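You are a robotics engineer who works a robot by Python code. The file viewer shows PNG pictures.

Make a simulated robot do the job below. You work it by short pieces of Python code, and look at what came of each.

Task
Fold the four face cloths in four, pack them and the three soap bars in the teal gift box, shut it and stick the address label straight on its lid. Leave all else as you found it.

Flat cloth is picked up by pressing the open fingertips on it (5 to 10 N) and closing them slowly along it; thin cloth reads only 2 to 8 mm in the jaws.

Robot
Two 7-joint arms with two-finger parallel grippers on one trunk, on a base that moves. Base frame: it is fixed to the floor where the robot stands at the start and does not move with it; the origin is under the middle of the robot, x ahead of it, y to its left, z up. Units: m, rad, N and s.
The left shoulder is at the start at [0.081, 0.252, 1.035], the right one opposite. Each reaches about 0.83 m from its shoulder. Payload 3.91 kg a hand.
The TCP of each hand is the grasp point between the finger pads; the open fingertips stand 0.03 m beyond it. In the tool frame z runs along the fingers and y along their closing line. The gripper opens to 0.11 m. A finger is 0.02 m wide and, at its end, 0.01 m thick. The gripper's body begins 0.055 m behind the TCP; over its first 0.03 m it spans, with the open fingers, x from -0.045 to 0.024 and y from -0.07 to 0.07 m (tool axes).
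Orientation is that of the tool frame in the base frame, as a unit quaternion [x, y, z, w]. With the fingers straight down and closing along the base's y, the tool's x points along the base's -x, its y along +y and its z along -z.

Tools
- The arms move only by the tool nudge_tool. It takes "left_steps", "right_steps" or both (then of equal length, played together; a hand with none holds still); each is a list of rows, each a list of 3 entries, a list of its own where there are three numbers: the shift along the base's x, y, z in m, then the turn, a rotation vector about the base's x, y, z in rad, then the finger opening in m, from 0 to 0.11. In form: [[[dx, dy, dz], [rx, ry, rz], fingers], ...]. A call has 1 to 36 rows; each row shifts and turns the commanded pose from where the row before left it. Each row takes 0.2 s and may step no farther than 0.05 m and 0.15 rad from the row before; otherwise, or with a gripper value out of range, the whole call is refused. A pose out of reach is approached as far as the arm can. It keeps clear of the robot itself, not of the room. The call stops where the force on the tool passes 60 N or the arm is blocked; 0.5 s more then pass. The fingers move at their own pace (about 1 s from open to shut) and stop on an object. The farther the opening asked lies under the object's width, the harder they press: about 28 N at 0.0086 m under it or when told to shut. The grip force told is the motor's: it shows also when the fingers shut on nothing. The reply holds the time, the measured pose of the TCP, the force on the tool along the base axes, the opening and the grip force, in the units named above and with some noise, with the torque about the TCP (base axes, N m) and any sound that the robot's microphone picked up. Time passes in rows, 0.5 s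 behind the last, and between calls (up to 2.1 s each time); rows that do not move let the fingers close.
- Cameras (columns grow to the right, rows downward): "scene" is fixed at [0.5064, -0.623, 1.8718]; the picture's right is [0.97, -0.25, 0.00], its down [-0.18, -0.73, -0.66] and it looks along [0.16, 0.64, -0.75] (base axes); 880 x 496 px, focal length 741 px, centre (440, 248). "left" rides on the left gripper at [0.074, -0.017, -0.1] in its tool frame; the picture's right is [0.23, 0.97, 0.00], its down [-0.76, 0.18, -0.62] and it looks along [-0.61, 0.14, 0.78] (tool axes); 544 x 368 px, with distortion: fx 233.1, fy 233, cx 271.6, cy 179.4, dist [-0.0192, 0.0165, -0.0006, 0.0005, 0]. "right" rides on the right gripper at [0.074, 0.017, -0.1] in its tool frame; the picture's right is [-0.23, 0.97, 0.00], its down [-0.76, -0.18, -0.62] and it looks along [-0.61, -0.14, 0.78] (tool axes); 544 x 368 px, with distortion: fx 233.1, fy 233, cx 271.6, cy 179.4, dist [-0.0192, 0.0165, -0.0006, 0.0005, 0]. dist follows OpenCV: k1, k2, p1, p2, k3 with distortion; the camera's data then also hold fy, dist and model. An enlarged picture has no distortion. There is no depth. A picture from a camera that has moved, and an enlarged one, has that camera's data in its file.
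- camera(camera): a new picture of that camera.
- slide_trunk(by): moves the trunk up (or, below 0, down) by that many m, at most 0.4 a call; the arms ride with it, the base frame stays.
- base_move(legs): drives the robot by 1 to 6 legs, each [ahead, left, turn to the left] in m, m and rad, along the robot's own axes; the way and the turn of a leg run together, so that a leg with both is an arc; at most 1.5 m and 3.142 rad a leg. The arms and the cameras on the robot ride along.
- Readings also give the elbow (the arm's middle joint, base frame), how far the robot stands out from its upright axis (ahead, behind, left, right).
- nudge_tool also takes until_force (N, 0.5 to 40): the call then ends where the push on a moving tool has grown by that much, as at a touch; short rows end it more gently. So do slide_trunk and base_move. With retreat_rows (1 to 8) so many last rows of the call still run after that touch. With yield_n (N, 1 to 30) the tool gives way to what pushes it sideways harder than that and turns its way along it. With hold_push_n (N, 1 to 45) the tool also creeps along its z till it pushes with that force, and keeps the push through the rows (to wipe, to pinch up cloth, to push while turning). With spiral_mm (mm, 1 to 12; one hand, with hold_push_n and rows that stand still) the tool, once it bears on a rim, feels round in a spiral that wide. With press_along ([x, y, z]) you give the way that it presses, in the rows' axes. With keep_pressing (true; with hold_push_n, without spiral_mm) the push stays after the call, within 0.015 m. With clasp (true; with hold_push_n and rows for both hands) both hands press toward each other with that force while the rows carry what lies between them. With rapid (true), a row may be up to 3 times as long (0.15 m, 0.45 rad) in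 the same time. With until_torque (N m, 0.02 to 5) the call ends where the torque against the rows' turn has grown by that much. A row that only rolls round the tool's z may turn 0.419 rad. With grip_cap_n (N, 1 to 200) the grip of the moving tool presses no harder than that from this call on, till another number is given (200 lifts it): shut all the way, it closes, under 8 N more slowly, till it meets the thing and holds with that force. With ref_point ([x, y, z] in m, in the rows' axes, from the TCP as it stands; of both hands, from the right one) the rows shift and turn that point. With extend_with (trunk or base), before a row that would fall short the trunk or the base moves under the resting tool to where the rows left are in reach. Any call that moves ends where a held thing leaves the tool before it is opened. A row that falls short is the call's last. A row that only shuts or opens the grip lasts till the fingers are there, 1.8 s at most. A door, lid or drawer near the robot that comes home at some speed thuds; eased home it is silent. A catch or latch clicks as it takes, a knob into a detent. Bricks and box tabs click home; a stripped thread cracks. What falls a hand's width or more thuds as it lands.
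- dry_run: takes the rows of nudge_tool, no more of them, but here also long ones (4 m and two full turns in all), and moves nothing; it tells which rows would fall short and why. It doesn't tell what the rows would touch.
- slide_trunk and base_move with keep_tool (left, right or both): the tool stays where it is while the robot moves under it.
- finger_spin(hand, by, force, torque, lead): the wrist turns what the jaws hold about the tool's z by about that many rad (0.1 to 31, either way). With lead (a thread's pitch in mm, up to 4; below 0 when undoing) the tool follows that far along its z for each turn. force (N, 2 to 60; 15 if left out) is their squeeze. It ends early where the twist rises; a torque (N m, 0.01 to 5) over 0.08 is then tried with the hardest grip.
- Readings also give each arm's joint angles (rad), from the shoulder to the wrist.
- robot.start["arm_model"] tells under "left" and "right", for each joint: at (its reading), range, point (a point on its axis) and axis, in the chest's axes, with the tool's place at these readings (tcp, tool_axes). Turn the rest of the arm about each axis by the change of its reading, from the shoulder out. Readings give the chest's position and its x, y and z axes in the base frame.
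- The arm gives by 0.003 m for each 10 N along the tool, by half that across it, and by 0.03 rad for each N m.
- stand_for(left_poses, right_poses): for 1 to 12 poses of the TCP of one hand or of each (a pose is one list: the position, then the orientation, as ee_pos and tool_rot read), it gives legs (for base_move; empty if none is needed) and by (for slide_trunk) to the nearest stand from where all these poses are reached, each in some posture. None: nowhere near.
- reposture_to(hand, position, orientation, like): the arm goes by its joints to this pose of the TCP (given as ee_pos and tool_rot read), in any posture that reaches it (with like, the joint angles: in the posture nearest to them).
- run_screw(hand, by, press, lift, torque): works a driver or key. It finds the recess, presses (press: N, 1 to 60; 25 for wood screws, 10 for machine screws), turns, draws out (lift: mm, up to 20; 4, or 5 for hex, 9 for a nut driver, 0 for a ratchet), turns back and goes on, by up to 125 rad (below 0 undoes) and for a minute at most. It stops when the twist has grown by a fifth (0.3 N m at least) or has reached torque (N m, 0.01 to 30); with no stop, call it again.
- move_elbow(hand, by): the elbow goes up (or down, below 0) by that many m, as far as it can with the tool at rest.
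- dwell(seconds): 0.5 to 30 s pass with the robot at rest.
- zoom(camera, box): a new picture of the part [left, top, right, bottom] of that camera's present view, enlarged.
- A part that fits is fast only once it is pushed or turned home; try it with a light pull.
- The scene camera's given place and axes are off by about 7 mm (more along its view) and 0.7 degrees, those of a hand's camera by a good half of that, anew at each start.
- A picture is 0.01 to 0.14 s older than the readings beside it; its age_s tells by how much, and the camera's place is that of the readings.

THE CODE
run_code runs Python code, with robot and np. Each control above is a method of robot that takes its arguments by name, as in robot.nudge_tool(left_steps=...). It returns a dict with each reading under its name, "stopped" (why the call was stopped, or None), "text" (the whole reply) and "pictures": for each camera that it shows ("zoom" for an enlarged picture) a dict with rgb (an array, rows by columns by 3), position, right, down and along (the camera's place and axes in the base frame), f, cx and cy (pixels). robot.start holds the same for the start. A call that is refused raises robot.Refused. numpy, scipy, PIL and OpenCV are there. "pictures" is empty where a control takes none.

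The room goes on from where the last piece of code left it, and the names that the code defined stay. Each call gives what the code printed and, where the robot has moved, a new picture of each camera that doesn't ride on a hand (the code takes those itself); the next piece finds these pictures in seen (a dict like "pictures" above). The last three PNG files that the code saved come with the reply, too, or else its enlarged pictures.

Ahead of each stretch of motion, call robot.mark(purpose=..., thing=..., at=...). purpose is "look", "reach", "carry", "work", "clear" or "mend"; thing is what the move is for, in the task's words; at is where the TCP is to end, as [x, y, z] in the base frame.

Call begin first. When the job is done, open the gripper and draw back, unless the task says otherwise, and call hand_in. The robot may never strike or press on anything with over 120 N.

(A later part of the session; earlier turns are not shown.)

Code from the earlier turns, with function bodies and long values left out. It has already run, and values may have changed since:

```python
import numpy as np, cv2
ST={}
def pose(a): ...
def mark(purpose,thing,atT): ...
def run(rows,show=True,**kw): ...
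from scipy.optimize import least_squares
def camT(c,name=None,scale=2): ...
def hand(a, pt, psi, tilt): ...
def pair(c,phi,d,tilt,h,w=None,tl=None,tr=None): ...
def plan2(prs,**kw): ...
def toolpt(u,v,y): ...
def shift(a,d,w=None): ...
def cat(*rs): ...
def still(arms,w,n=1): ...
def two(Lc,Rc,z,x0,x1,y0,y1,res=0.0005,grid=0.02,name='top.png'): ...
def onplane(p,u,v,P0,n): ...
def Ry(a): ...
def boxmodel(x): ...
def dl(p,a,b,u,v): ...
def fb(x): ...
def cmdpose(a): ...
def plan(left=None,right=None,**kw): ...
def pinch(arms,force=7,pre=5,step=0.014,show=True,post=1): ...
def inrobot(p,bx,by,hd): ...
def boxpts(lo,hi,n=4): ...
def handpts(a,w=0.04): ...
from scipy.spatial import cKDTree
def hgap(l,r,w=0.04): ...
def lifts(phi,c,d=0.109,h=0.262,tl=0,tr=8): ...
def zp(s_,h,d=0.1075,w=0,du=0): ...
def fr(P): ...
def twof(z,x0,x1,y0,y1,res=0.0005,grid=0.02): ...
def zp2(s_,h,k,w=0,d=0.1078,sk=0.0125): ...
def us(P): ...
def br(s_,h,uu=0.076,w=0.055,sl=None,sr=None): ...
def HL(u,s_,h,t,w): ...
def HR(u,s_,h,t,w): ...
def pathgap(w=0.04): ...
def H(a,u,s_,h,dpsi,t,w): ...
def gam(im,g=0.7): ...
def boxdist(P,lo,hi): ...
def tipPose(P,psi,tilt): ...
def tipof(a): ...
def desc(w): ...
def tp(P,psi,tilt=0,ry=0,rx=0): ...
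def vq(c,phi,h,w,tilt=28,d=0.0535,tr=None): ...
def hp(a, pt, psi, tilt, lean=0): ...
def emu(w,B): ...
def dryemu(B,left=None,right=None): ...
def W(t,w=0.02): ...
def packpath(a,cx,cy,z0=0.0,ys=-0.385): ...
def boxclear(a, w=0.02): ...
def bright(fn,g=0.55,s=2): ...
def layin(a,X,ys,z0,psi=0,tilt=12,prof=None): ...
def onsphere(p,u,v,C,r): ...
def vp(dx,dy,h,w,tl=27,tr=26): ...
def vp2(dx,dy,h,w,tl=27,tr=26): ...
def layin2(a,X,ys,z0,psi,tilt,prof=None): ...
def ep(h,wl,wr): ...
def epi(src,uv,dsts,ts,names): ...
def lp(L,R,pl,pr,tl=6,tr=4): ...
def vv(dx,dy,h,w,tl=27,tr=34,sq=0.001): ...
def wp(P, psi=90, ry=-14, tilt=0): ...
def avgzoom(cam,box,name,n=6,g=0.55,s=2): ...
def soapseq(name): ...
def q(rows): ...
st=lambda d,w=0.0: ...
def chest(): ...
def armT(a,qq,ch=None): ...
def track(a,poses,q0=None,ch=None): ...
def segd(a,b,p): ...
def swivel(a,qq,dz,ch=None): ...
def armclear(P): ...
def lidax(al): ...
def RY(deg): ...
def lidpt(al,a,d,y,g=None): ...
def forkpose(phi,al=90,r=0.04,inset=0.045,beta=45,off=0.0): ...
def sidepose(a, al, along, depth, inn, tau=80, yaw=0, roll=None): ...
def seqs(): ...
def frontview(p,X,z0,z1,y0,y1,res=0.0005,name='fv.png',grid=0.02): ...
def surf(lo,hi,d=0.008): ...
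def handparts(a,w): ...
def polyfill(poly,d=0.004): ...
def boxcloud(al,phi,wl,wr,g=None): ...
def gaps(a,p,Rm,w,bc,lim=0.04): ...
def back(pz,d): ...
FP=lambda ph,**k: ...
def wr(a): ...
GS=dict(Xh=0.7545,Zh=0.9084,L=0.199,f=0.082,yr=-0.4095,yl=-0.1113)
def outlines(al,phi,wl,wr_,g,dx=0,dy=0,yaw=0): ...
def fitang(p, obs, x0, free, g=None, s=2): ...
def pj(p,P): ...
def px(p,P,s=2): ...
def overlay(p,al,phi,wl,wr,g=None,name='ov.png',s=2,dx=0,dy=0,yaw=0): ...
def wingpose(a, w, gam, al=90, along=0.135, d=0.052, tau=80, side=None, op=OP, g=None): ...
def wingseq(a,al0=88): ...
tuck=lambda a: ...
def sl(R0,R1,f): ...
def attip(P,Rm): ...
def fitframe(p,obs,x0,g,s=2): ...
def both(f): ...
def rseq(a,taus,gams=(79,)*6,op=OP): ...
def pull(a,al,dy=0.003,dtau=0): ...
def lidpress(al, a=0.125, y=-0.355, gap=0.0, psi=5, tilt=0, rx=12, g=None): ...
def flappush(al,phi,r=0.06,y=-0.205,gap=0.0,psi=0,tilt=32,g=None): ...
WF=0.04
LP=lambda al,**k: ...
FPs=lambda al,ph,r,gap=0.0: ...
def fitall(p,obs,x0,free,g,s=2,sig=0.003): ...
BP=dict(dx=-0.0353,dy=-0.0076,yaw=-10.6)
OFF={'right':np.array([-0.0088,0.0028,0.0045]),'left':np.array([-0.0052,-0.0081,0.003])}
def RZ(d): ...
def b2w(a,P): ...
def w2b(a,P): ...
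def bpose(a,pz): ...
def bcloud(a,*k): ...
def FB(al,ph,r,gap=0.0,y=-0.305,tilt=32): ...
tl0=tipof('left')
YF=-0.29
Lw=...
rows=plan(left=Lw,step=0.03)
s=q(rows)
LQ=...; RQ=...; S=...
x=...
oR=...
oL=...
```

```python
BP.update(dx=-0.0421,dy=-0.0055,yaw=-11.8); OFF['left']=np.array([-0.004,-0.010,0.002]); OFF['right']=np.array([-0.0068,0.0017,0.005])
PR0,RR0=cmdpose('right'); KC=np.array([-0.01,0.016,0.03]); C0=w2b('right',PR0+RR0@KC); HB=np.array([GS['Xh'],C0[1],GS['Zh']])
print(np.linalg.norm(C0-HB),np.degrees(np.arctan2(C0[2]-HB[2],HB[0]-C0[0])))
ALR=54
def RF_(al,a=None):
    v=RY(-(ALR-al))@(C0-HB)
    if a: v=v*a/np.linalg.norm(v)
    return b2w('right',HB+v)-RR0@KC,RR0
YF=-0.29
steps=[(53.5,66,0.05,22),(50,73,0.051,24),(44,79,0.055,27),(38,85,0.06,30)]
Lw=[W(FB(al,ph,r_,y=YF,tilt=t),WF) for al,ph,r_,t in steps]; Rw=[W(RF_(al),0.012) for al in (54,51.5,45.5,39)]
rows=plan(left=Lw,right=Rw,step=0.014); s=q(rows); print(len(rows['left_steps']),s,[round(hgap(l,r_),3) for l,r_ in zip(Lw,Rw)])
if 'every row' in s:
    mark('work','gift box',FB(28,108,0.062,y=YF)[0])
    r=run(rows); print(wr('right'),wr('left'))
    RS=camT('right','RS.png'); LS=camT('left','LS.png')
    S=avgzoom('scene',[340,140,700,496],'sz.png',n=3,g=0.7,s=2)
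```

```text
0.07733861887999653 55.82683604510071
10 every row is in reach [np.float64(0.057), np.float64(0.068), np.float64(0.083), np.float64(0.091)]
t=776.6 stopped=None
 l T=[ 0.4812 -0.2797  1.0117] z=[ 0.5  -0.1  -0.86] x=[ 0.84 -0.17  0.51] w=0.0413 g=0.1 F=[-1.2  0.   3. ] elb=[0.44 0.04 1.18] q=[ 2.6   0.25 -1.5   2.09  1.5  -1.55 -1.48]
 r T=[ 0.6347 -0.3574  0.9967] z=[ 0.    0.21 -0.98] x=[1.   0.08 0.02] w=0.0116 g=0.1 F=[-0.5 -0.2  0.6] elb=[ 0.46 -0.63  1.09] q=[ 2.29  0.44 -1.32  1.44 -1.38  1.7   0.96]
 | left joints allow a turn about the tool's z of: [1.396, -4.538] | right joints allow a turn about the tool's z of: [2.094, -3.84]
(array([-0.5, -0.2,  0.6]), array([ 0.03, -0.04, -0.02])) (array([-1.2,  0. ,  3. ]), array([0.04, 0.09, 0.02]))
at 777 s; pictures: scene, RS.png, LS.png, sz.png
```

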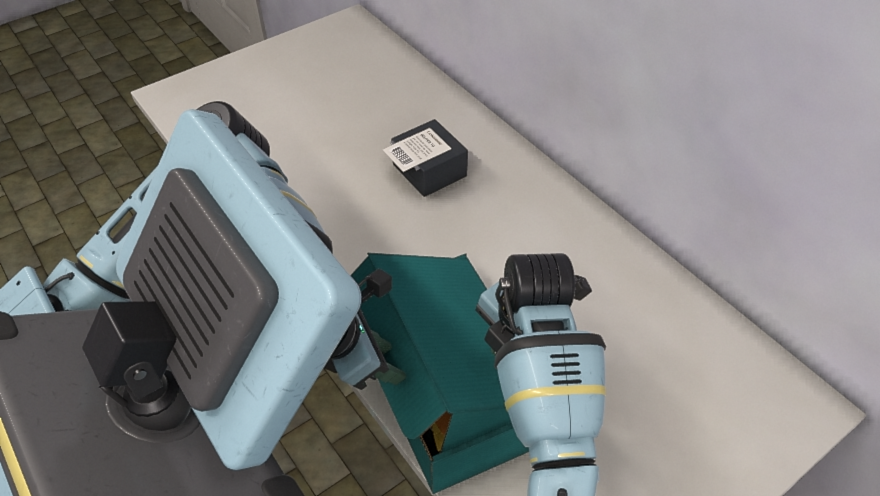

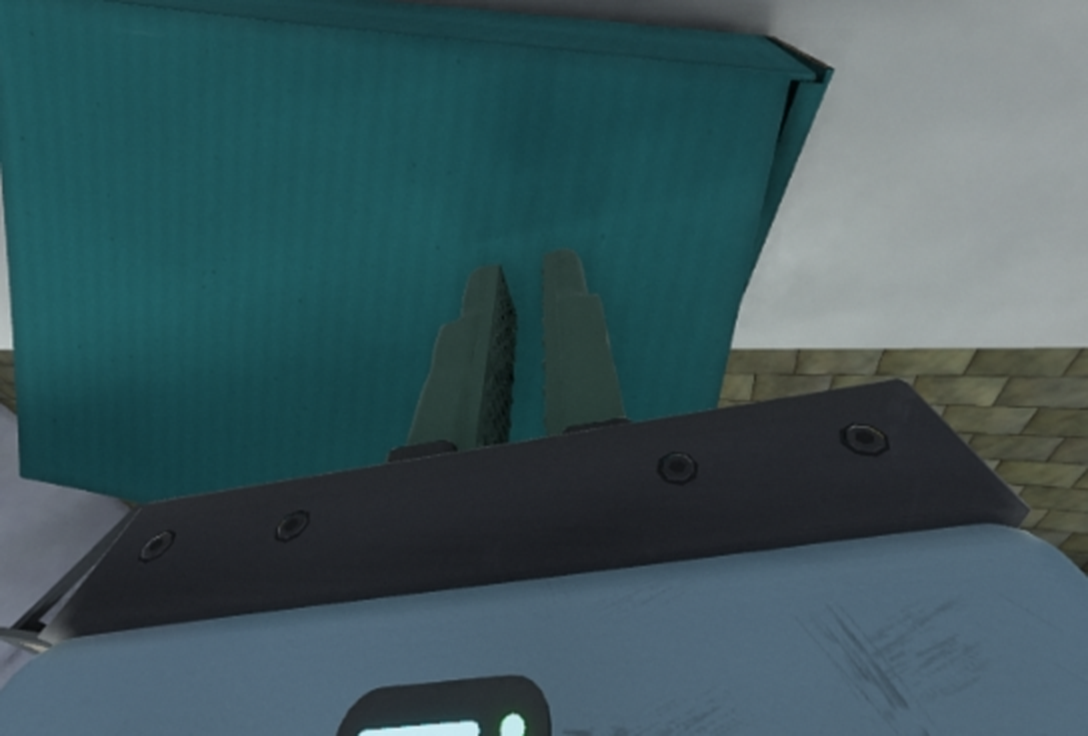

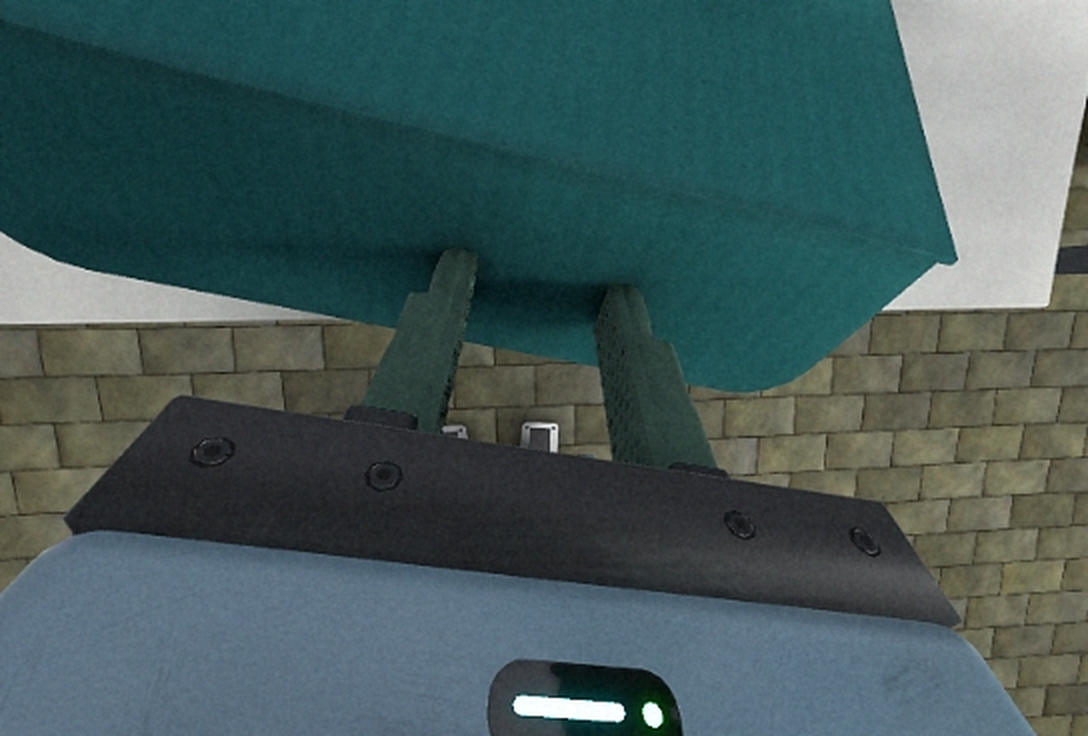

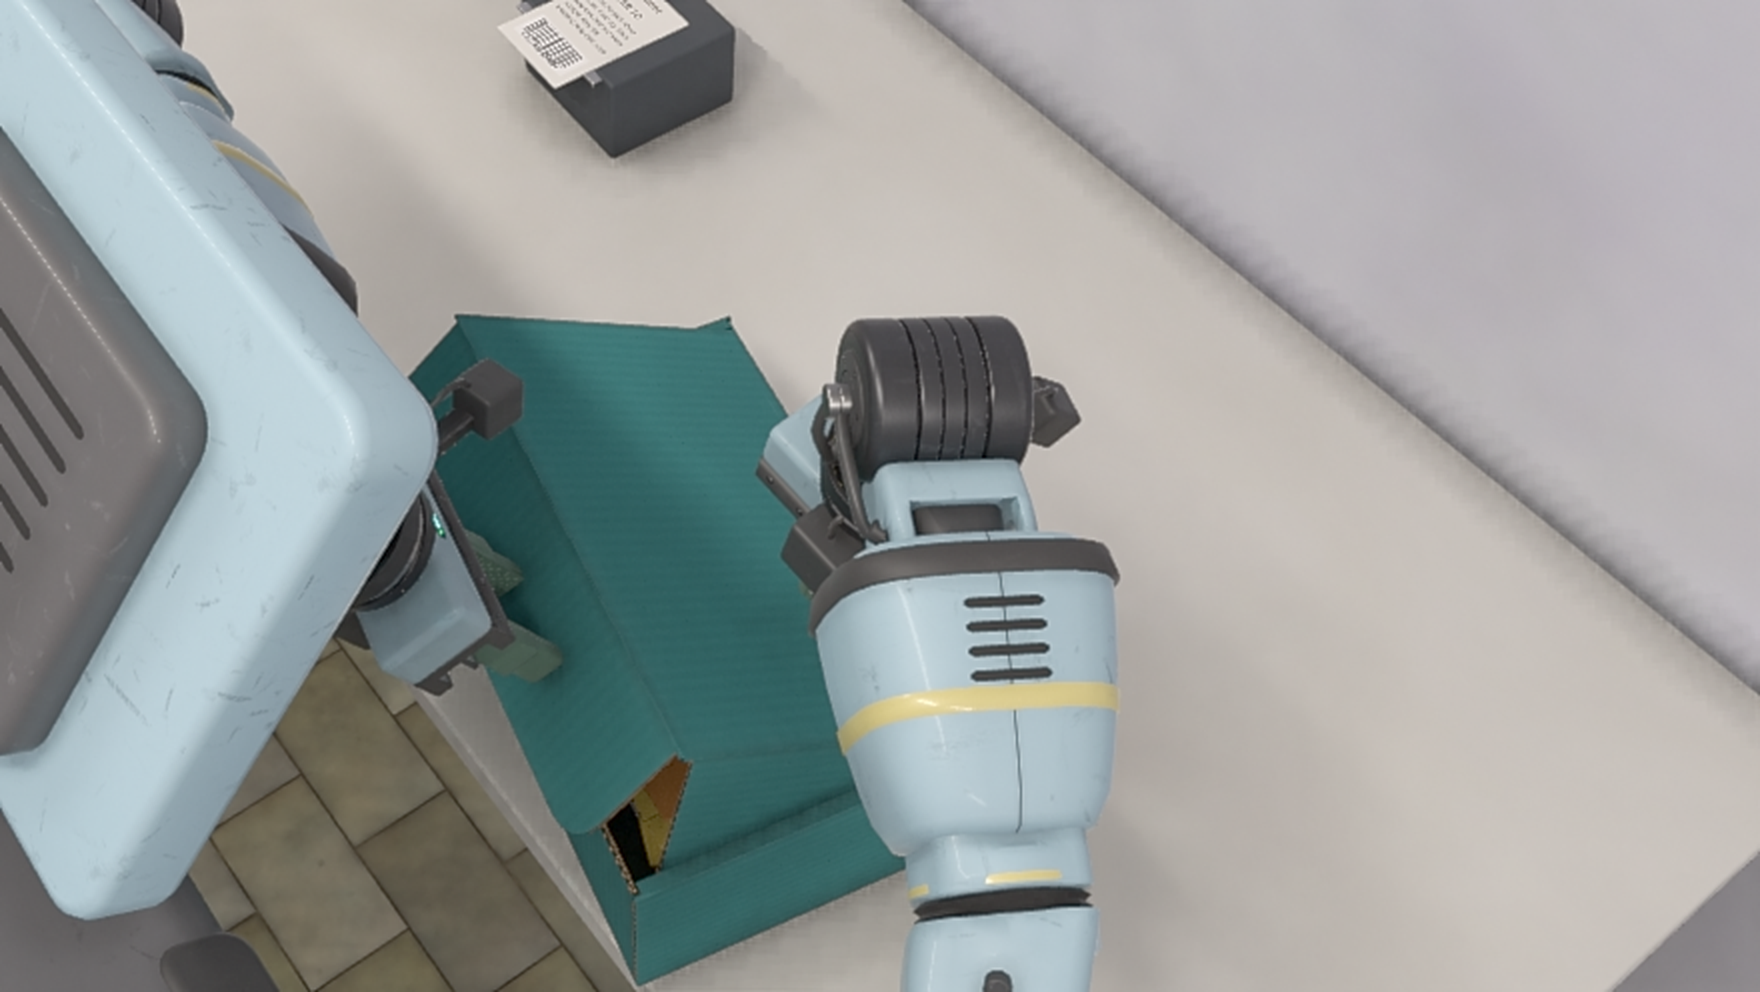

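```python
x=fitang(S,[('lid',2,(457,315)),('rim',0,(730,316)),('rim',2,(635,901)),('rim',5,(638,987)),('lid',1,(693,763)),('flap',(2,3),(520,735)),('flap',(0,1),(620,812)),('lid',(1,2),(590,575))],dict(al=35,phi=80,wl=90,wr=90,yaw=-12),['al','phi','dx','dy','yaw']); print(x)
x.update(dx=BP['dx'],dy=BP['dy'])
oR=fitall(RS,[('lid',2,(20,475)),('rim',3,(834,69)),('rim',4,(770,37)),('lid',(2,3),(2,180)),('lid',(0,1),(720,400)),('lid',(0,1),(789,85))],x,['al','yaw'],GS); print('R',oR)
oL=fitall(LS,[('lid',1,(958,262)),('lid',(1,2),(3,22)),('lid',(1,2),(560,165)),('lid',(0,1),(892,3)),('flap',(2,3),(90,268)),('flap',(2,3),(590,363)),('flap',(0,1),(840,340))],x,['al','phi','yaw'],GS); print('L',oL)
c=w2b('left',pose('left')[0]+pose('left')[1]@[0.01,0,0.03]); print('left contact',c)
c=w2b('right',pose('right')[0]+pose('right')[1]@KC); print('right',np.degrees(np.arctan2(c[2]-HB[2],HB[0]-c[0])))
```

```text
res [ 0.1 -1.2 -0.4  0.5  2.9  0.5  1.2  1.7 -5.2 -1.7  0.5  1.1 -1.6]
{'dx': -0.0425, 'dy': -0.0071, 'yaw': -11.6405, 'al': 30.0771, 'phi': 76.6607, 'wl': 90, 'wr': 90}
res [-0.1  0.1 -1.5  1.6  3.2 -2.7 -0.1 -0.5 -0.2 -2.2  0.6  0.3]
R (array([-0.0066,  0.0018,  0.0009]), {'al': np.float64(30.9), 'yaw': np.float64(-11.3)})
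res [-0.2  0.4 -0.1 -0.7 -0.5  0.7 -0.6 -0.  -1.7 -2.1  2.1]
L (array([-0.0051, -0.0062,  0.0064]), {'al': np.float64(29.2), 'phi': np.float64(77.3), 'yaw': np.float64(-11.6)})
left contact [ 0.5546 -0.2901  0.9889]
right 40.66763939181047
at 777 s; pictures: none, as the robot has not moved
```

```python
OFF['left']=np.array([-0.005,-0.007,0.005]); OFF['right']=np.array([-0.0066,0.0018,0.003])
BP0=dict(BP,dy=-0.0065,yaw=-11.6); BP.update(BP0); BP1=dict(dx=-0.010,dy=-0.005,yaw=0.0)
def stoppose(y=-0.305,over=0.022,tilt=11,rx=0):
    # the fingers' back faces on the hinge edge of the box at its goal
    P=np.array([0.7565+BP1['dx'],y,GS['Zh']])+OFF['right']; Rm=tp((0,0,0),0,tilt,rx=rx)[1]
    return P-Rm@[-0.01,0,0.03-over],Rm
sp=stoppose(); print(sp[0]+sp[1]@[0,0,.03])
Rw=[W(tp((0.69,-0.335,0.972),3,5,rx=7),0.06),W(tp((0.745,-0.31,0.945),0,10,rx=2),0.095),W(sp,0.095)]
rows=plan(right=Rw,step=0.035); print(len(rows['right_steps']),q(rows))
bc=bcloud('right',30,77,90,90)
print([gaps('right',p,Rm,0.095,bc,0.02) for p,Rm in zip(*plan.tr['right'])])
tr=track('right',list(zip(*plan.tr['right']))); print(np.round(tr[-1][1][3:6],3),np.round(tr[-1][0],2))
PL0,RL0=cmdpose('left'); KL=np.array([0.01,0,0.03]); CL=w2b('left',PL0+RL0@KL); RLb=RZ(-BP['yaw'])@RL0; print(CL)
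BP.update(BP1); print(gaps('right',*sp,0.095,bcloud('right',30,85,90,90),0.04)); 
cloud=np.vstack(list(bcloud('right',30,85,90,90).values())); print('forearm',cKDTree(cloud).query(np.linspace(tr[-1][1][4],tr[-1][1][5],12))[0].min())
BP.update(BP0)
```

```text
[ 0.7539 -0.3032  0.8917]
7 every row is in reach
[{'f+:lid': 0.014, 'f-:lid': 0.018, 'f+:wr': 0.02}, {}, {}, {}, {}, {}, {}, {}]
[[ 0.48  -0.504  1.072]
 [ 0.569 -0.454  1.084]
 [ 0.712 -0.303  1.108]] [ 2.26  0.06 -1.51  0.87 -1.67  1.55  0.8 ]
[ 0.5564 -0.2914  0.9848]
{'body:lid': 0.028, 'f+:lid': 0.002, 'f-:lid': 0.002}
forearm 0.08200033625419025
at 777 s; pictures: scene
```

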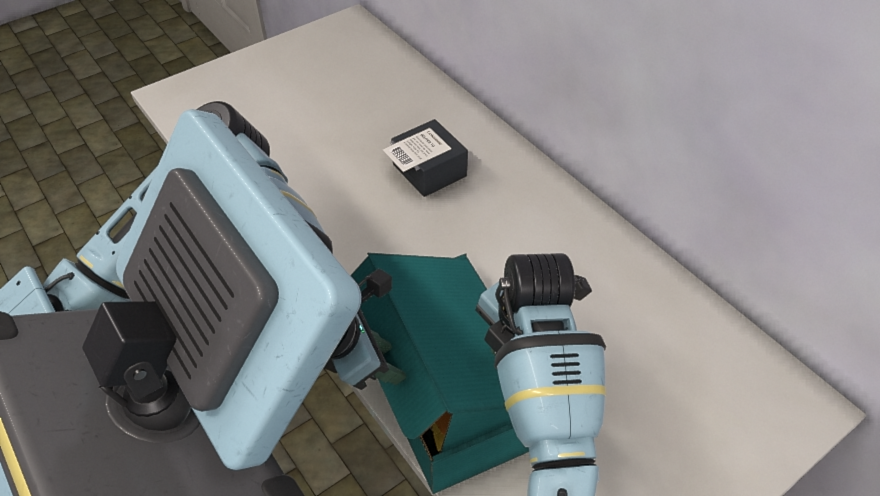

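```python
def Lat(f,C,tilt_add=0):
    BP.update({k:BP0[k]+(BP1[k]-BP0[k])*f for k in BP1}); Rm=RZ(BP['yaw'])@RLb
    return b2w('left',C)-Rm@KL,Rm
def fcontact(al,ph,r,y):
    p=np.radians(ph); return lidpt(al,GS['L']+r*np.cos(p)+0.002*np.sin(p),r*np.sin(p)-0.002*np.cos(p),y,GS)
so=least_squares(lambda z:(fcontact(30,z[0],z[1],CL[1])-CL)[[0,2]],[77,0.04],x_scale=[1,0.001]); print(so.x); RC_=so.x[1]; DPH=so.x[0]-77
Lw=[W(Lat(f,fcontact(30+0.5*f,77+DPH+7*min(1,2*f),RC_,CL[1])),WF) for f in (0.33,0.66,1.0)]
BP.update(BP1)
mark('mend','gift box',sp[0])
rows=plan(right=Rw,step=0.035); r=run(rows,False); print(r['stopped'],wr('right'),wr('left'))
rows=plan(left=Lw,step=0.009); s=q(rows); print(len(rows['left_steps']),s)
if 'every row' in s:
    r=run(rows); print(wr('right'),wr('left'))
    RT_=camT('right','RT.png'); LT=camT('left','LT.png')
    S=avgzoom('scene',[340,140,700,496],'sz.png',n=3,g=0.7,s=2)
```

```text
[75.2496  0.0345]
None (array([-0.3, -0.3,  0.9]), array([ 0.05, -0.01,  0.  ])) (array([-1.1, -0.5,  1.5]), array([0.07, 0.1 , 0.01]))
7 every row is in reach
t=780.0 stopped=None
 l T=[ 0.5206 -0.3028  1.0094] z=[ 0.51 -0.   -0.86] x=[ 0.86 -0.01  0.51] w=0.0413 g=0.1 F=[-2.6  0.1  1.5] elb=[0.45 0.   1.18] q=[ 2.61  0.13 -1.57  1.88  1.49 -1.58 -1.4 ]
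 r T=[ 0.7487 -0.3035  0.9221] z=[ 0.2   0.   -0.98] x=[ 0.98 -0.    0.2 ] w=0.0945 g=0.0 F=[ 2.  -0.7  1.9] elb=[ 0.48 -0.51  1.07] q=[ 2.26  0.07 -1.51  0.87 -1.68  1.55  0.81]
 | left joints allow a turn about the tool's z of: [1.571, -4.363]
(array([ 2. , -0.7,  1.9]), array([ 0.11, -0.07, -0.13])) (array([-2.6,  0.1,  1.5]), array([ 0.03,  0.05, -0.03]))
at 780 s; pictures: scene, RT.png, LT.png, sz.png
```

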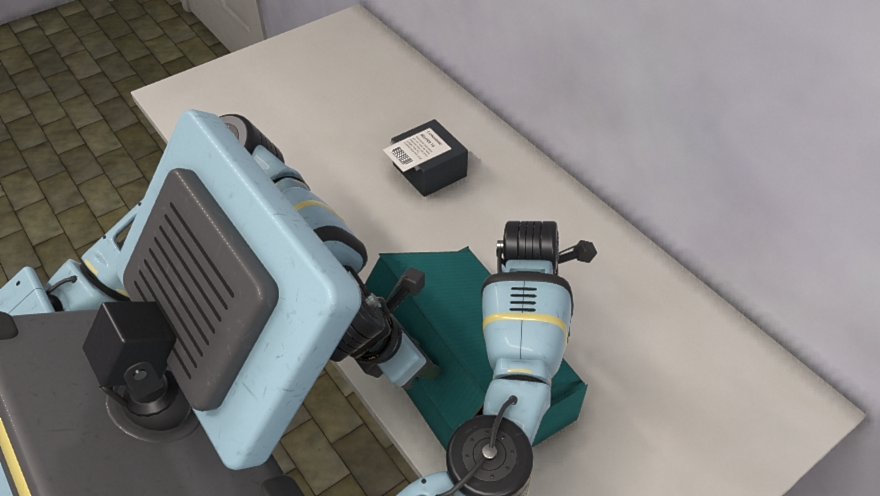

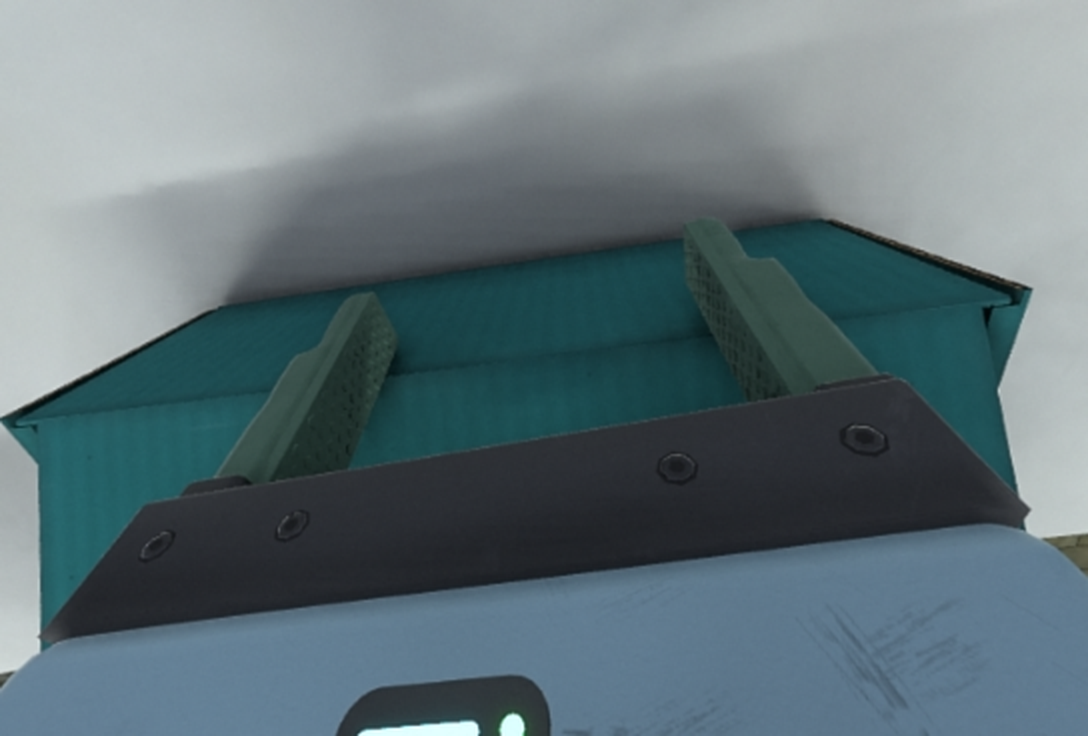

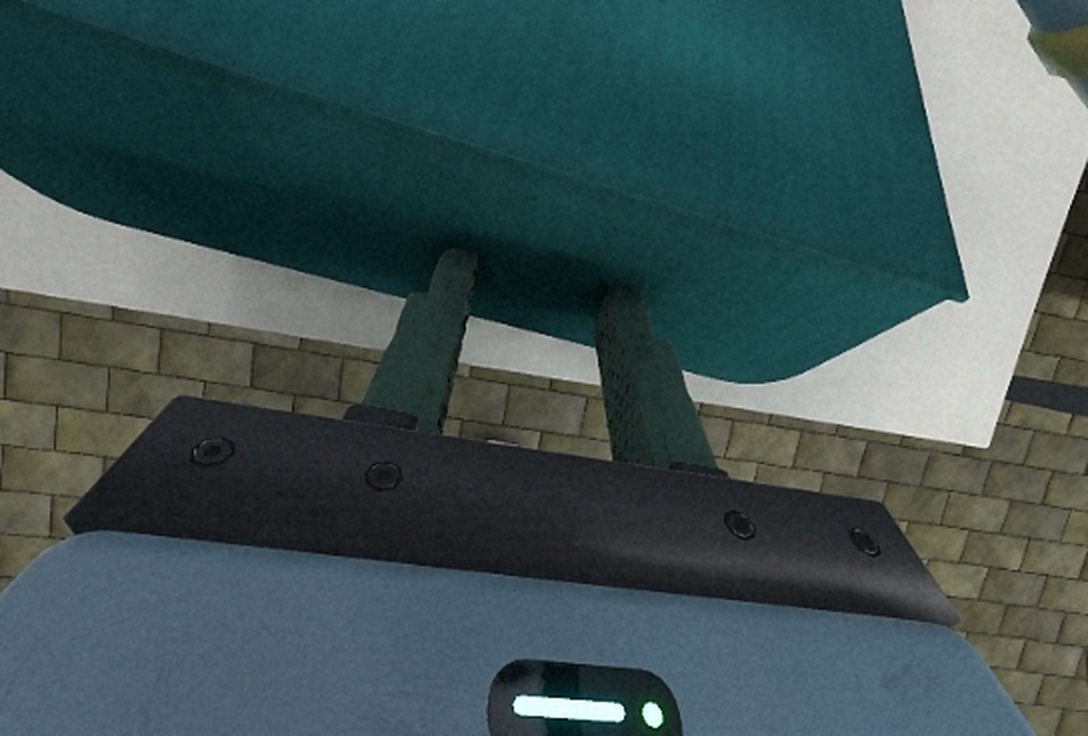

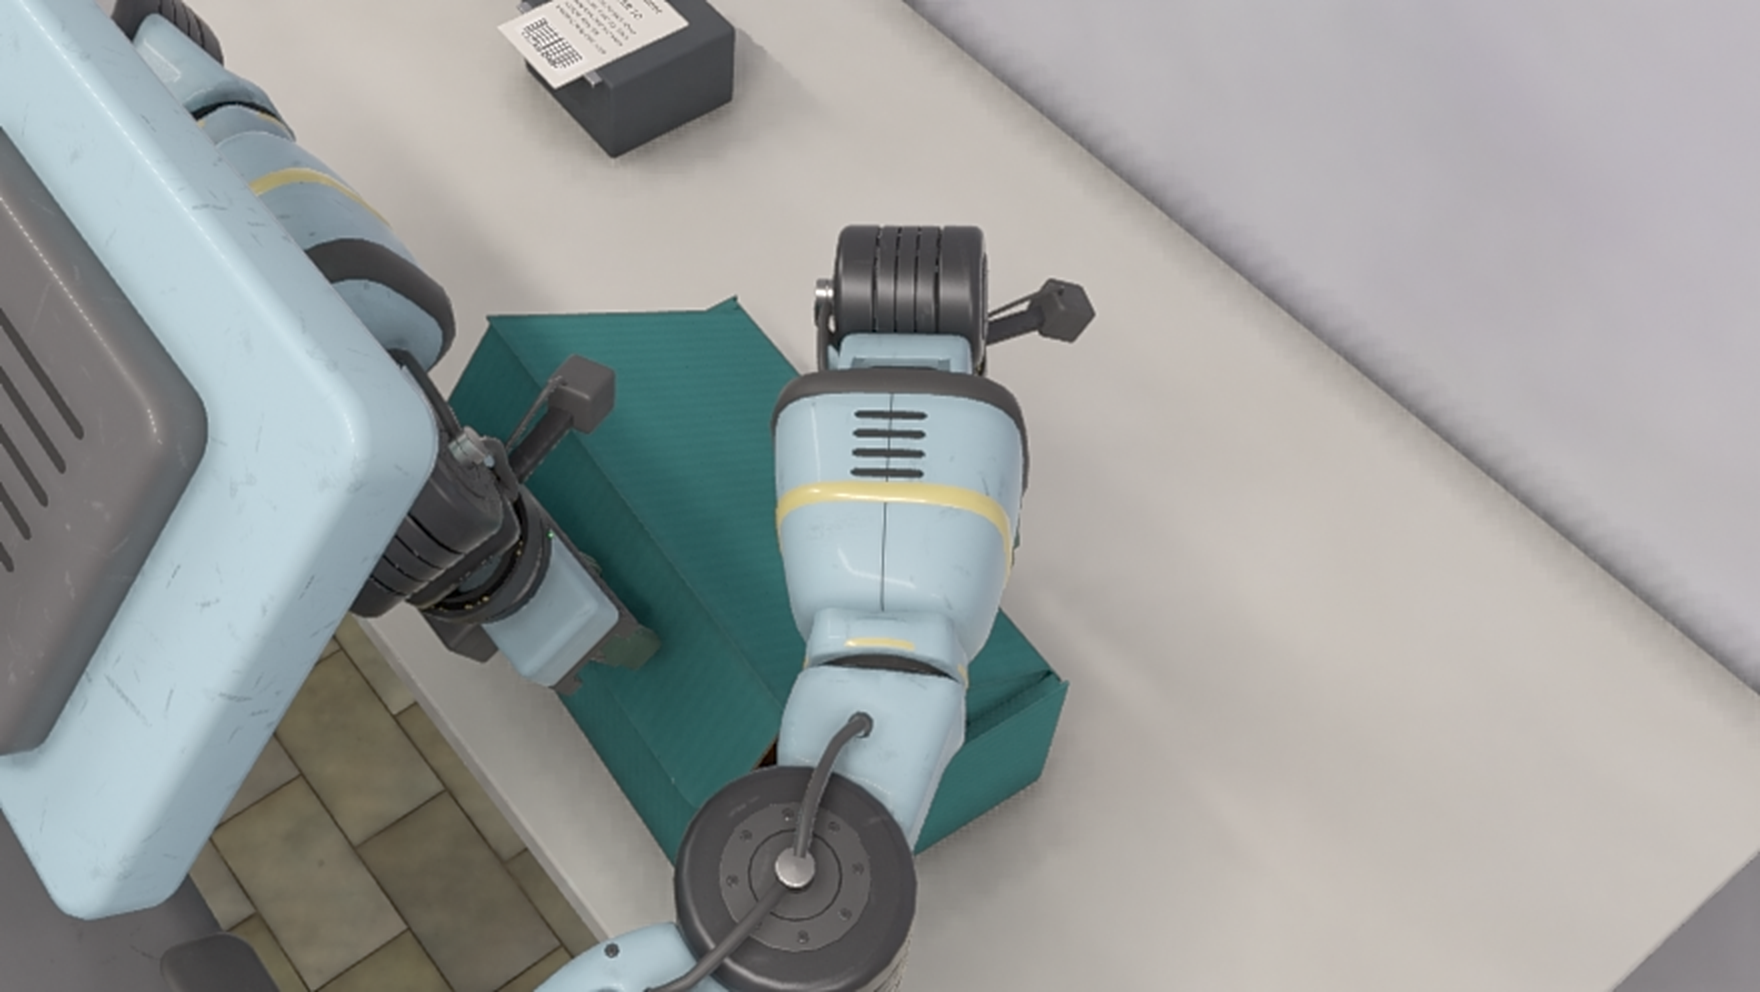

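```python
x=fitang(S,[('lid',2,(487,316)),('rim',0,(736,296)),('rim',3,(1069,683)),('rim',4,(1040,778)),('lid',(1,2),(700,615)),('flap',(2,3),(620,740)),('rim',(5,6),(650,828))],dict(al=30,phi=84,wl=90,wr=90,yaw=-1),['al','phi','dx','dy','yaw']); print(x)
oR=fitall(RT_,[('rim',3,(1032,289)),('rim',4,(826,218)),('rim',0,(0,419)),('lid',(2,3),(40,600)),('lid',(0,1),(1013,480)),('lid',(0,1),(986,325))],x,['al','yaw'],GS); print('R',oR)
oL=fitall(LT,[('lid',1,(969,299)),('lid',(1,2),(30,3)),('lid',(1,2),(560,172)),('lid',(0,1),(902,3)),('flap',(2,3),(100,218)),('flap',(2,3),(590,346)),('flap',(0,1),(850,350))],x,['al','phi','yaw'],GS); print('L',oL)
```

```text
res [-1.3  2.7  1.9 -2.2 -1.2 -0.4 -1.   1.2 -3.  -0.   1.2]
{'dx': -0.0093, 'dy': -0.011, 'yaw': -4.4915, 'al': 29.1161, 'phi': 78.5505, 'wl': 90, 'wr': 90}
res [-0.4  0.9  1.5 -2.  -0.  -0.   0.2 -0.2 -0.5 -2.   0.6  0.3]
R (array([-0.0061,  0.0019,  0.0009]), {'al': np.float64(30.1), 'yaw': np.float64(-3.8)})
res [ 0.1  0.8 -0.6 -0.2 -0.1  1.1 -0.4 -1.3 -1.7 -2.9  1.4]
L (array([-0.0051, -0.0086,  0.0041]), {'al': np.float64(30.0), 'phi': np.float64(87.6), 'yaw': np.float64(-3.9)})
at 780 s; pictures: none, as the robot has not moved
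```

```python
OFF['left']=np.array([-0.0051,-0.0086,0.0041]); BP.update(dx=-0.0093,dy=-0.011,yaw=-4.0)
pl,Rl=pose('left')
for sy in(-0.025,0,0.025):
    c=w2b('left',pl+Rl@(KL+[0,sy,0])); so=least_squares(lambda z:(fcontact(30,z[0],z[1],c[1])-c)[[0,2]],[85,0.04],x_scale=[1,0.001]); print(sy,c,so.x)
c=w2b('left',pl+Rl@KL); so=least_squares(lambda z:(fcontact(30,z[0],z[1],c[1])-c)[[0,2]],[85,0.04],x_scale=[1,0.001]); RC_=so.x[1]; YC=c[1]
BP.update(dx=-0.008,dy=-0.011,yaw=0)
RL1=cmdpose('left')[1]
def LTk(al,ph,ex=0.0,r=None): return b2w('left',fcontact(al,ph,r or RC_,YC))+[ex,0,0]-RL1@KL,RL1
Lw=[W(LTk(30,95,0.001),WF),W(LTk(29.5,103,0.002),WF),W(LTk(28.5,110,0.003),WF)]
for w_ in Lw: print(w_[0]-pl)
rows=plan(left=Lw,step=0.004); s=q(rows); print(len(rows['left_steps']),s)
mark('work','gift box',LTk(16,105)[0])
r=run(rows); print(wr('right'),wr('left'))
LU=camT('left','LU.png'); RU=camT('right','RU.png')
S=avgzoom('scene',[340,140,700,496],'sz.png',n=3,g=0.7,s=2)
```

```text
-0.025 [ 0.559  -0.265   0.9845] [78.796   0.0329]
0 [ 0.5606 -0.2899  0.9845] [80.9787  0.0318]
0.025 [ 0.5622 -0.3149  0.9844] [83.3074  0.0307]
[ 0.0105 -0.0066 -0.0045]
[ 0.0149 -0.0066 -0.008 ]
[ 0.0185 -0.0066 -0.0123]
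7 every row is in reach
t=781.9 stopped=None
 l T=[ 0.5386 -0.3103  0.9977] z=[ 0.51 -0.   -0.86] x=[ 0.86 -0.01  0.51] w=0.0416 g=0.1 F=[-2.5 -0.1  1.2] elb=[ 0.45 -0.    1.17] q=[ 2.58  0.11 -1.59  1.83  1.46 -1.56 -1.43]
 r T=[ 0.7488 -0.3035  0.9227] z=[ 0.2   0.   -0.98] x=[ 0.98 -0.    0.2 ] w=0.0945 g=0.1 F=[ 2.2 -0.4  3.2] elb=[ 0.48 -0.51  1.07] q=[ 2.26  0.07 -1.51  0.88 -1.68  1.55  0.81]
 | left joints allow a turn about the tool's z of: [1.571, -4.538]
(array([ 2.2, -0.4,  3.2]), array([ 0.16, -0.05, -0.14])) (array([-2.5, -0.1,  1.2]), array([-0.  ,  0.1 , -0.05]))
at 782 s; pictures: scene, LU.png, RU.png, sz.png
```

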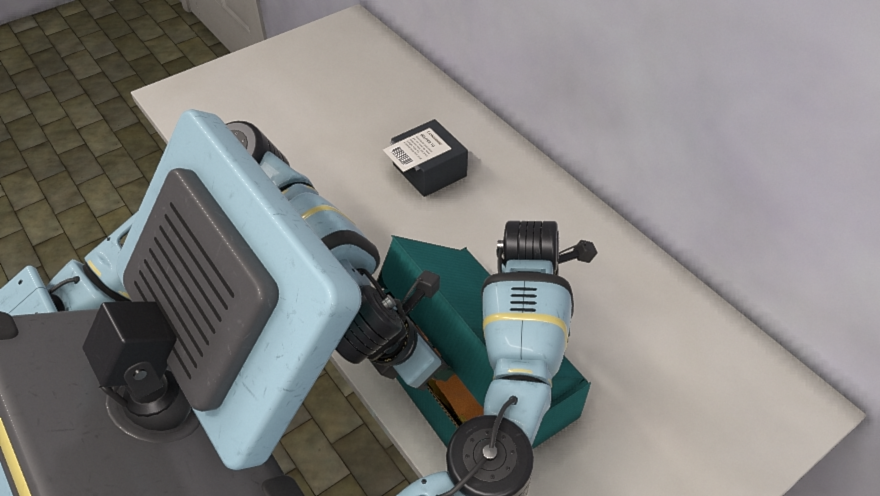

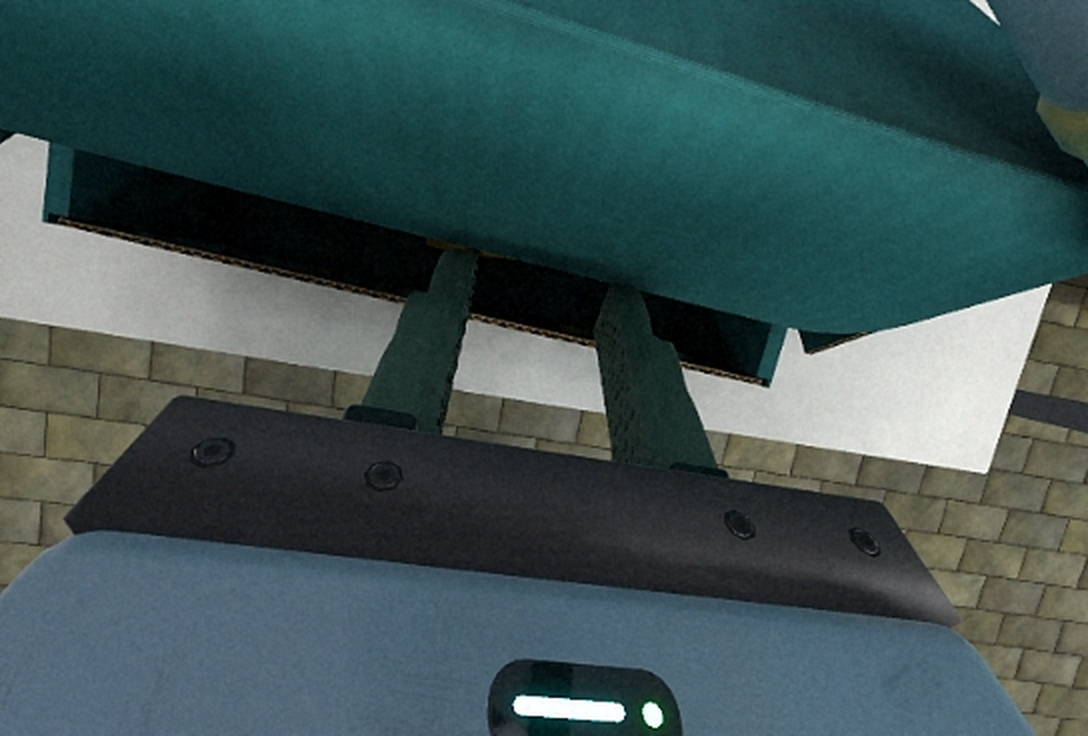

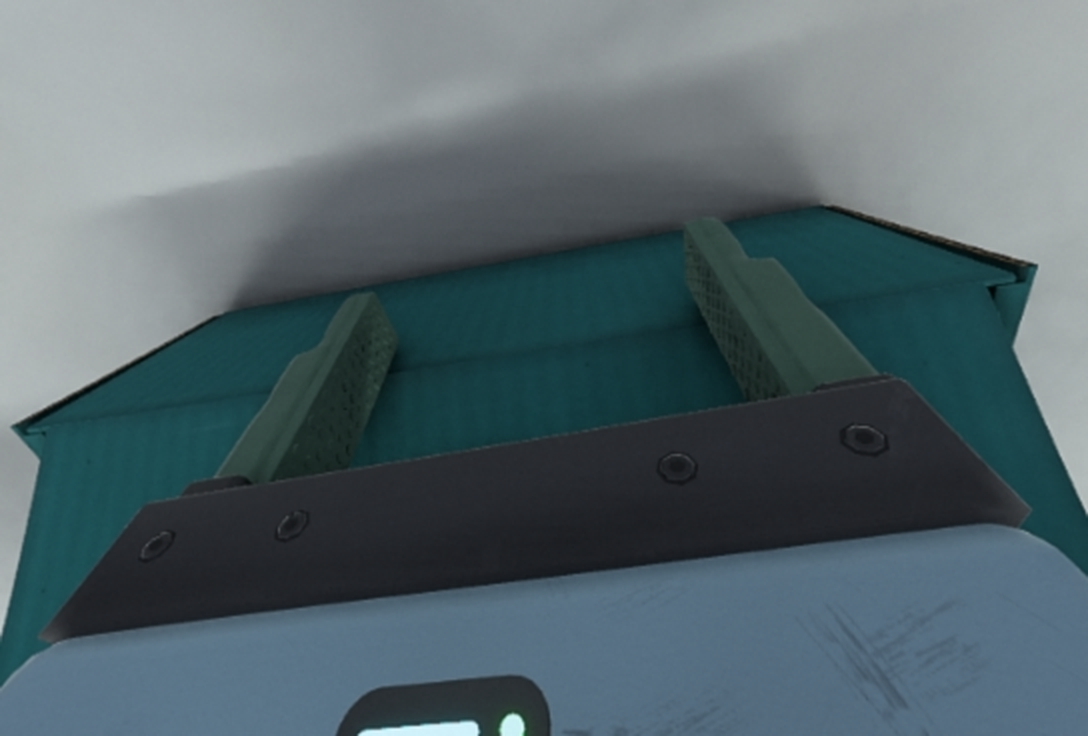

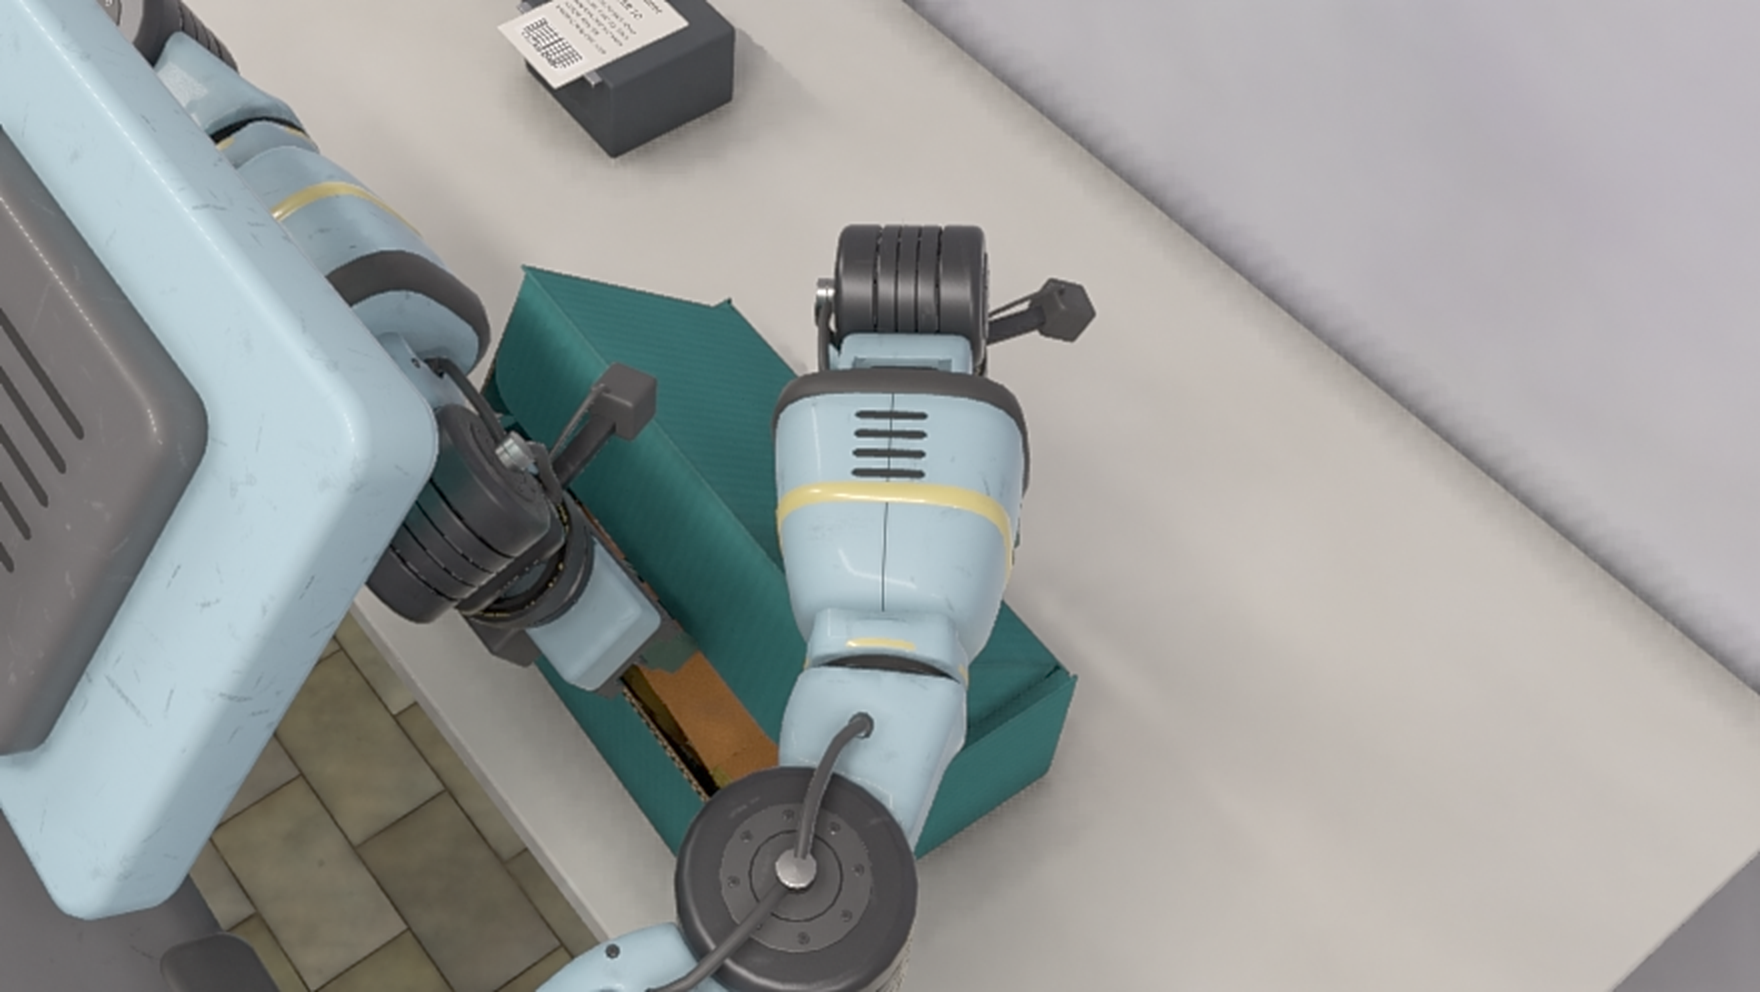

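```python
x=fitang(S,[('lid',2,(523,266)),('rim',0,(730,298)),('rim',3,(1077,677)),('rim',4,(1048,772)),('lid',(1,2),(750,535)),('flap',(2,3),(750,720)),('rim',(5,6),(650,818)),('rim',(1,2),(680,760))],dict(al=42,phi=104,wl=90,wr=90,yaw=-1),['al','phi','dx','dy','yaw']); print(x)
oR=fitall(RU,[('rim',3,(1037,266)),('rim',4,(828,206)),('rim',0,(11,427)),('lid',(2,3),(2,625)),('lid',(0,1),(1085,520)),('lid',(0,1),(1012,345))],x,['al','yaw'],GS); print('R',oR)
oL=fitall(LU,[('rim',1,(43,222)),('rim',2,(770,387)),('lid',(1,2),(520,3)),('lid',(1,2),(1085,186)),('flap',(2,3),(50,141)),('flap',(2,3),(770,322)),('flap',(0,1),(1050,284)),('wr',5,(808,353))],x,['al','phi','yaw'],GS); print('L',oL)
BP.update(dx=x['dx'],dy=x['dy'],yaw=oL[1]['yaw']); OFF['left']=oL[0]; OFF['right']=oR[0]
pl,Rl=pose('left'); AL,PH=oL[1]['al'],oL[1]['phi']
e,n=lidax(AL); p_=np.radians(PH); fd=e*np.cos(p_)+n*np.sin(p_); fn=e*np.sin(p_)-n*np.cos(p_); Cr=lidpt(AL,GS['L'],0,0,GS)
for k in([0.01,-0.025,0.03],[0.01,0.025,0.03],[-0.01,0,0.03]):
    c=w2b('left',pl+Rl@k); print(k,'r',round((c-Cr)@fd,4),'off',round((c-Cr)@fn,4))
print(gaps('right',*pose('right'),0.095,bcloud('right',oR[1]['al'],PH,90,90),0.04))
t,R_,P,A=armT('right',ST['right_joint angles']); cloud=np.vstack(list(bcloud('right',AL,PH,90,90).values())); print('forearm',cKDTree(cloud).query(np.linspace(P[4],P[5],12))[0])
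```

```text
res [-0.7 -0.6  0.6 -0.9  1.6 -1.5  1.2  0.3  0.1  0.   0.5 -2.6]
{'dx': -0.0083, 'dy': -0.015, 'yaw': -2.1747, 'al': 42.2458, 'phi': 109.4246, 'wl': 90, 'wr': 90}
res [ 0.1  1.6  0.6 -3.3  0.3 -0.1  0.4 -0.2 -0.7 -2.1  0.9  0.3]
R (array([-0.0062,  0.0028,  0.001 ]), {'al': np.float64(42.2), 'yaw': np.float64(-2.0)})
res [-0.7 -0.9 -0.5  1.2  0.6  1.4  0.1  1.4 -4.7  3.7  0.9 -1.3 -2.7  0.2]
L (array([-0.004 , -0.008 ,  0.0007]), {'al': np.float64(42.6), 'phi': np.float64(110.4), 'yaw': np.float64(-2.4)})
[0.01, -0.025, 0.03] r 0.0744 off 0.0053
[0.01, 0.025, 0.03] r 0.0738 off 0.0036
[-0.01, 0, 0.03] r 0.09 off 0.0166
{'body:lid': 0.014, 'f+:lid': 0.005, 'f-:lid': 0.001}
forearm [0.0572 0.0486 0.0467 0.0517 0.0594 0.0686 0.0785 0.0885 0.0985 0.1085
 0.1185 0.1285]
at 782 s; pictures: none, as the robot has not moved
```

```python
BP.update(dx=-0.0083,dy=-0.015,yaw=-2.2); OFF['left']=np.array([-0.004,-0.008,0.0015]); OFF['right']=np.array([-0.0062,0.0028,0.002])
RL1=RZ(-1.5)@cmdpose('left')[1]; YC=w2b('left',tipof('left'))[1]; print(YC)
def fc(al,ph,r,off=0.004):
    p=np.radians(ph); return lidpt(al,GS['L']+r*np.cos(p)+off*np.sin(p),r*np.sin(p)-off*np.cos(p),YC,GS)
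def LV(al,ph,r,off=0.004): return b2w('left',fc(al,ph,r,off))-RL1@KL,RL1
RR1=RZ(-2.2)@tp((0,0,0),0,0,rx=10)[1]; KC=np.array([-0.01,0.016,0.03])
def RV(al,a=0.11,gap=0.0,y=-0.335): return b2w('right',lidpt(al,a,-0.002-gap,y,GS))-RR1@KC,RR1
print(LV(42.4,110,0.074)[0]-pose('left')[0])
La=[W(LV(42,97,0.058),WF),W(LV(41.5,83,0.04),WF),W(LV(41,80,0.036),WF)]
ra=plan(left=La,step=0.015); print(len(ra['left_steps']),q(ra))
t0=tipof('right')
Rb=[W(tp(t0+[0.004,0,0.04],0,10),0.07),W(tp((0.735,-0.32,0.975),-1,5,rx=5),0.03),W(RV(42,gap=0.018),0.012),W(RV(42,gap=0.003),0.012)]
rb=plan(right=Rb,step=0.035); print(len(rb['right_steps']),q(rb))
bc=bcloud('right',43,85,90,90); cloud=np.vstack(list(bc.values()))
for (p,Rm),(qq,P) in zip(zip(*plan.tr['right']),track('right',list(zip(*plan.tr['right'])))):
    print(gaps('right',p,Rm,0.06,bc,0.015),round(cKDTree(cloud).query(np.linspace(P[4],P[5],12))[0].min(),3),round(hgap(La[-1],(p,Rm)),3))
```

```text
-0.29070252894420034
[-0.0001  0.0004  0.0003]
5 every row is in reach
6 every row is in reach
{'body:lid': 0.011, 'f+:lid': 0.003, 'f-:lid': 0.001} 0.043 0.09
{'f+:lid': 0.011, 'f-:lid': 0.008} 0.057 0.093
{} 0.078 0.097
{} 0.101 0.098
{} 0.12 0.083
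{} 0.133 0.061
{'f+:lid': 0.002, 'f-:lid': 0.009} 0.127 0.052
at 782 s; pictures: scene
```

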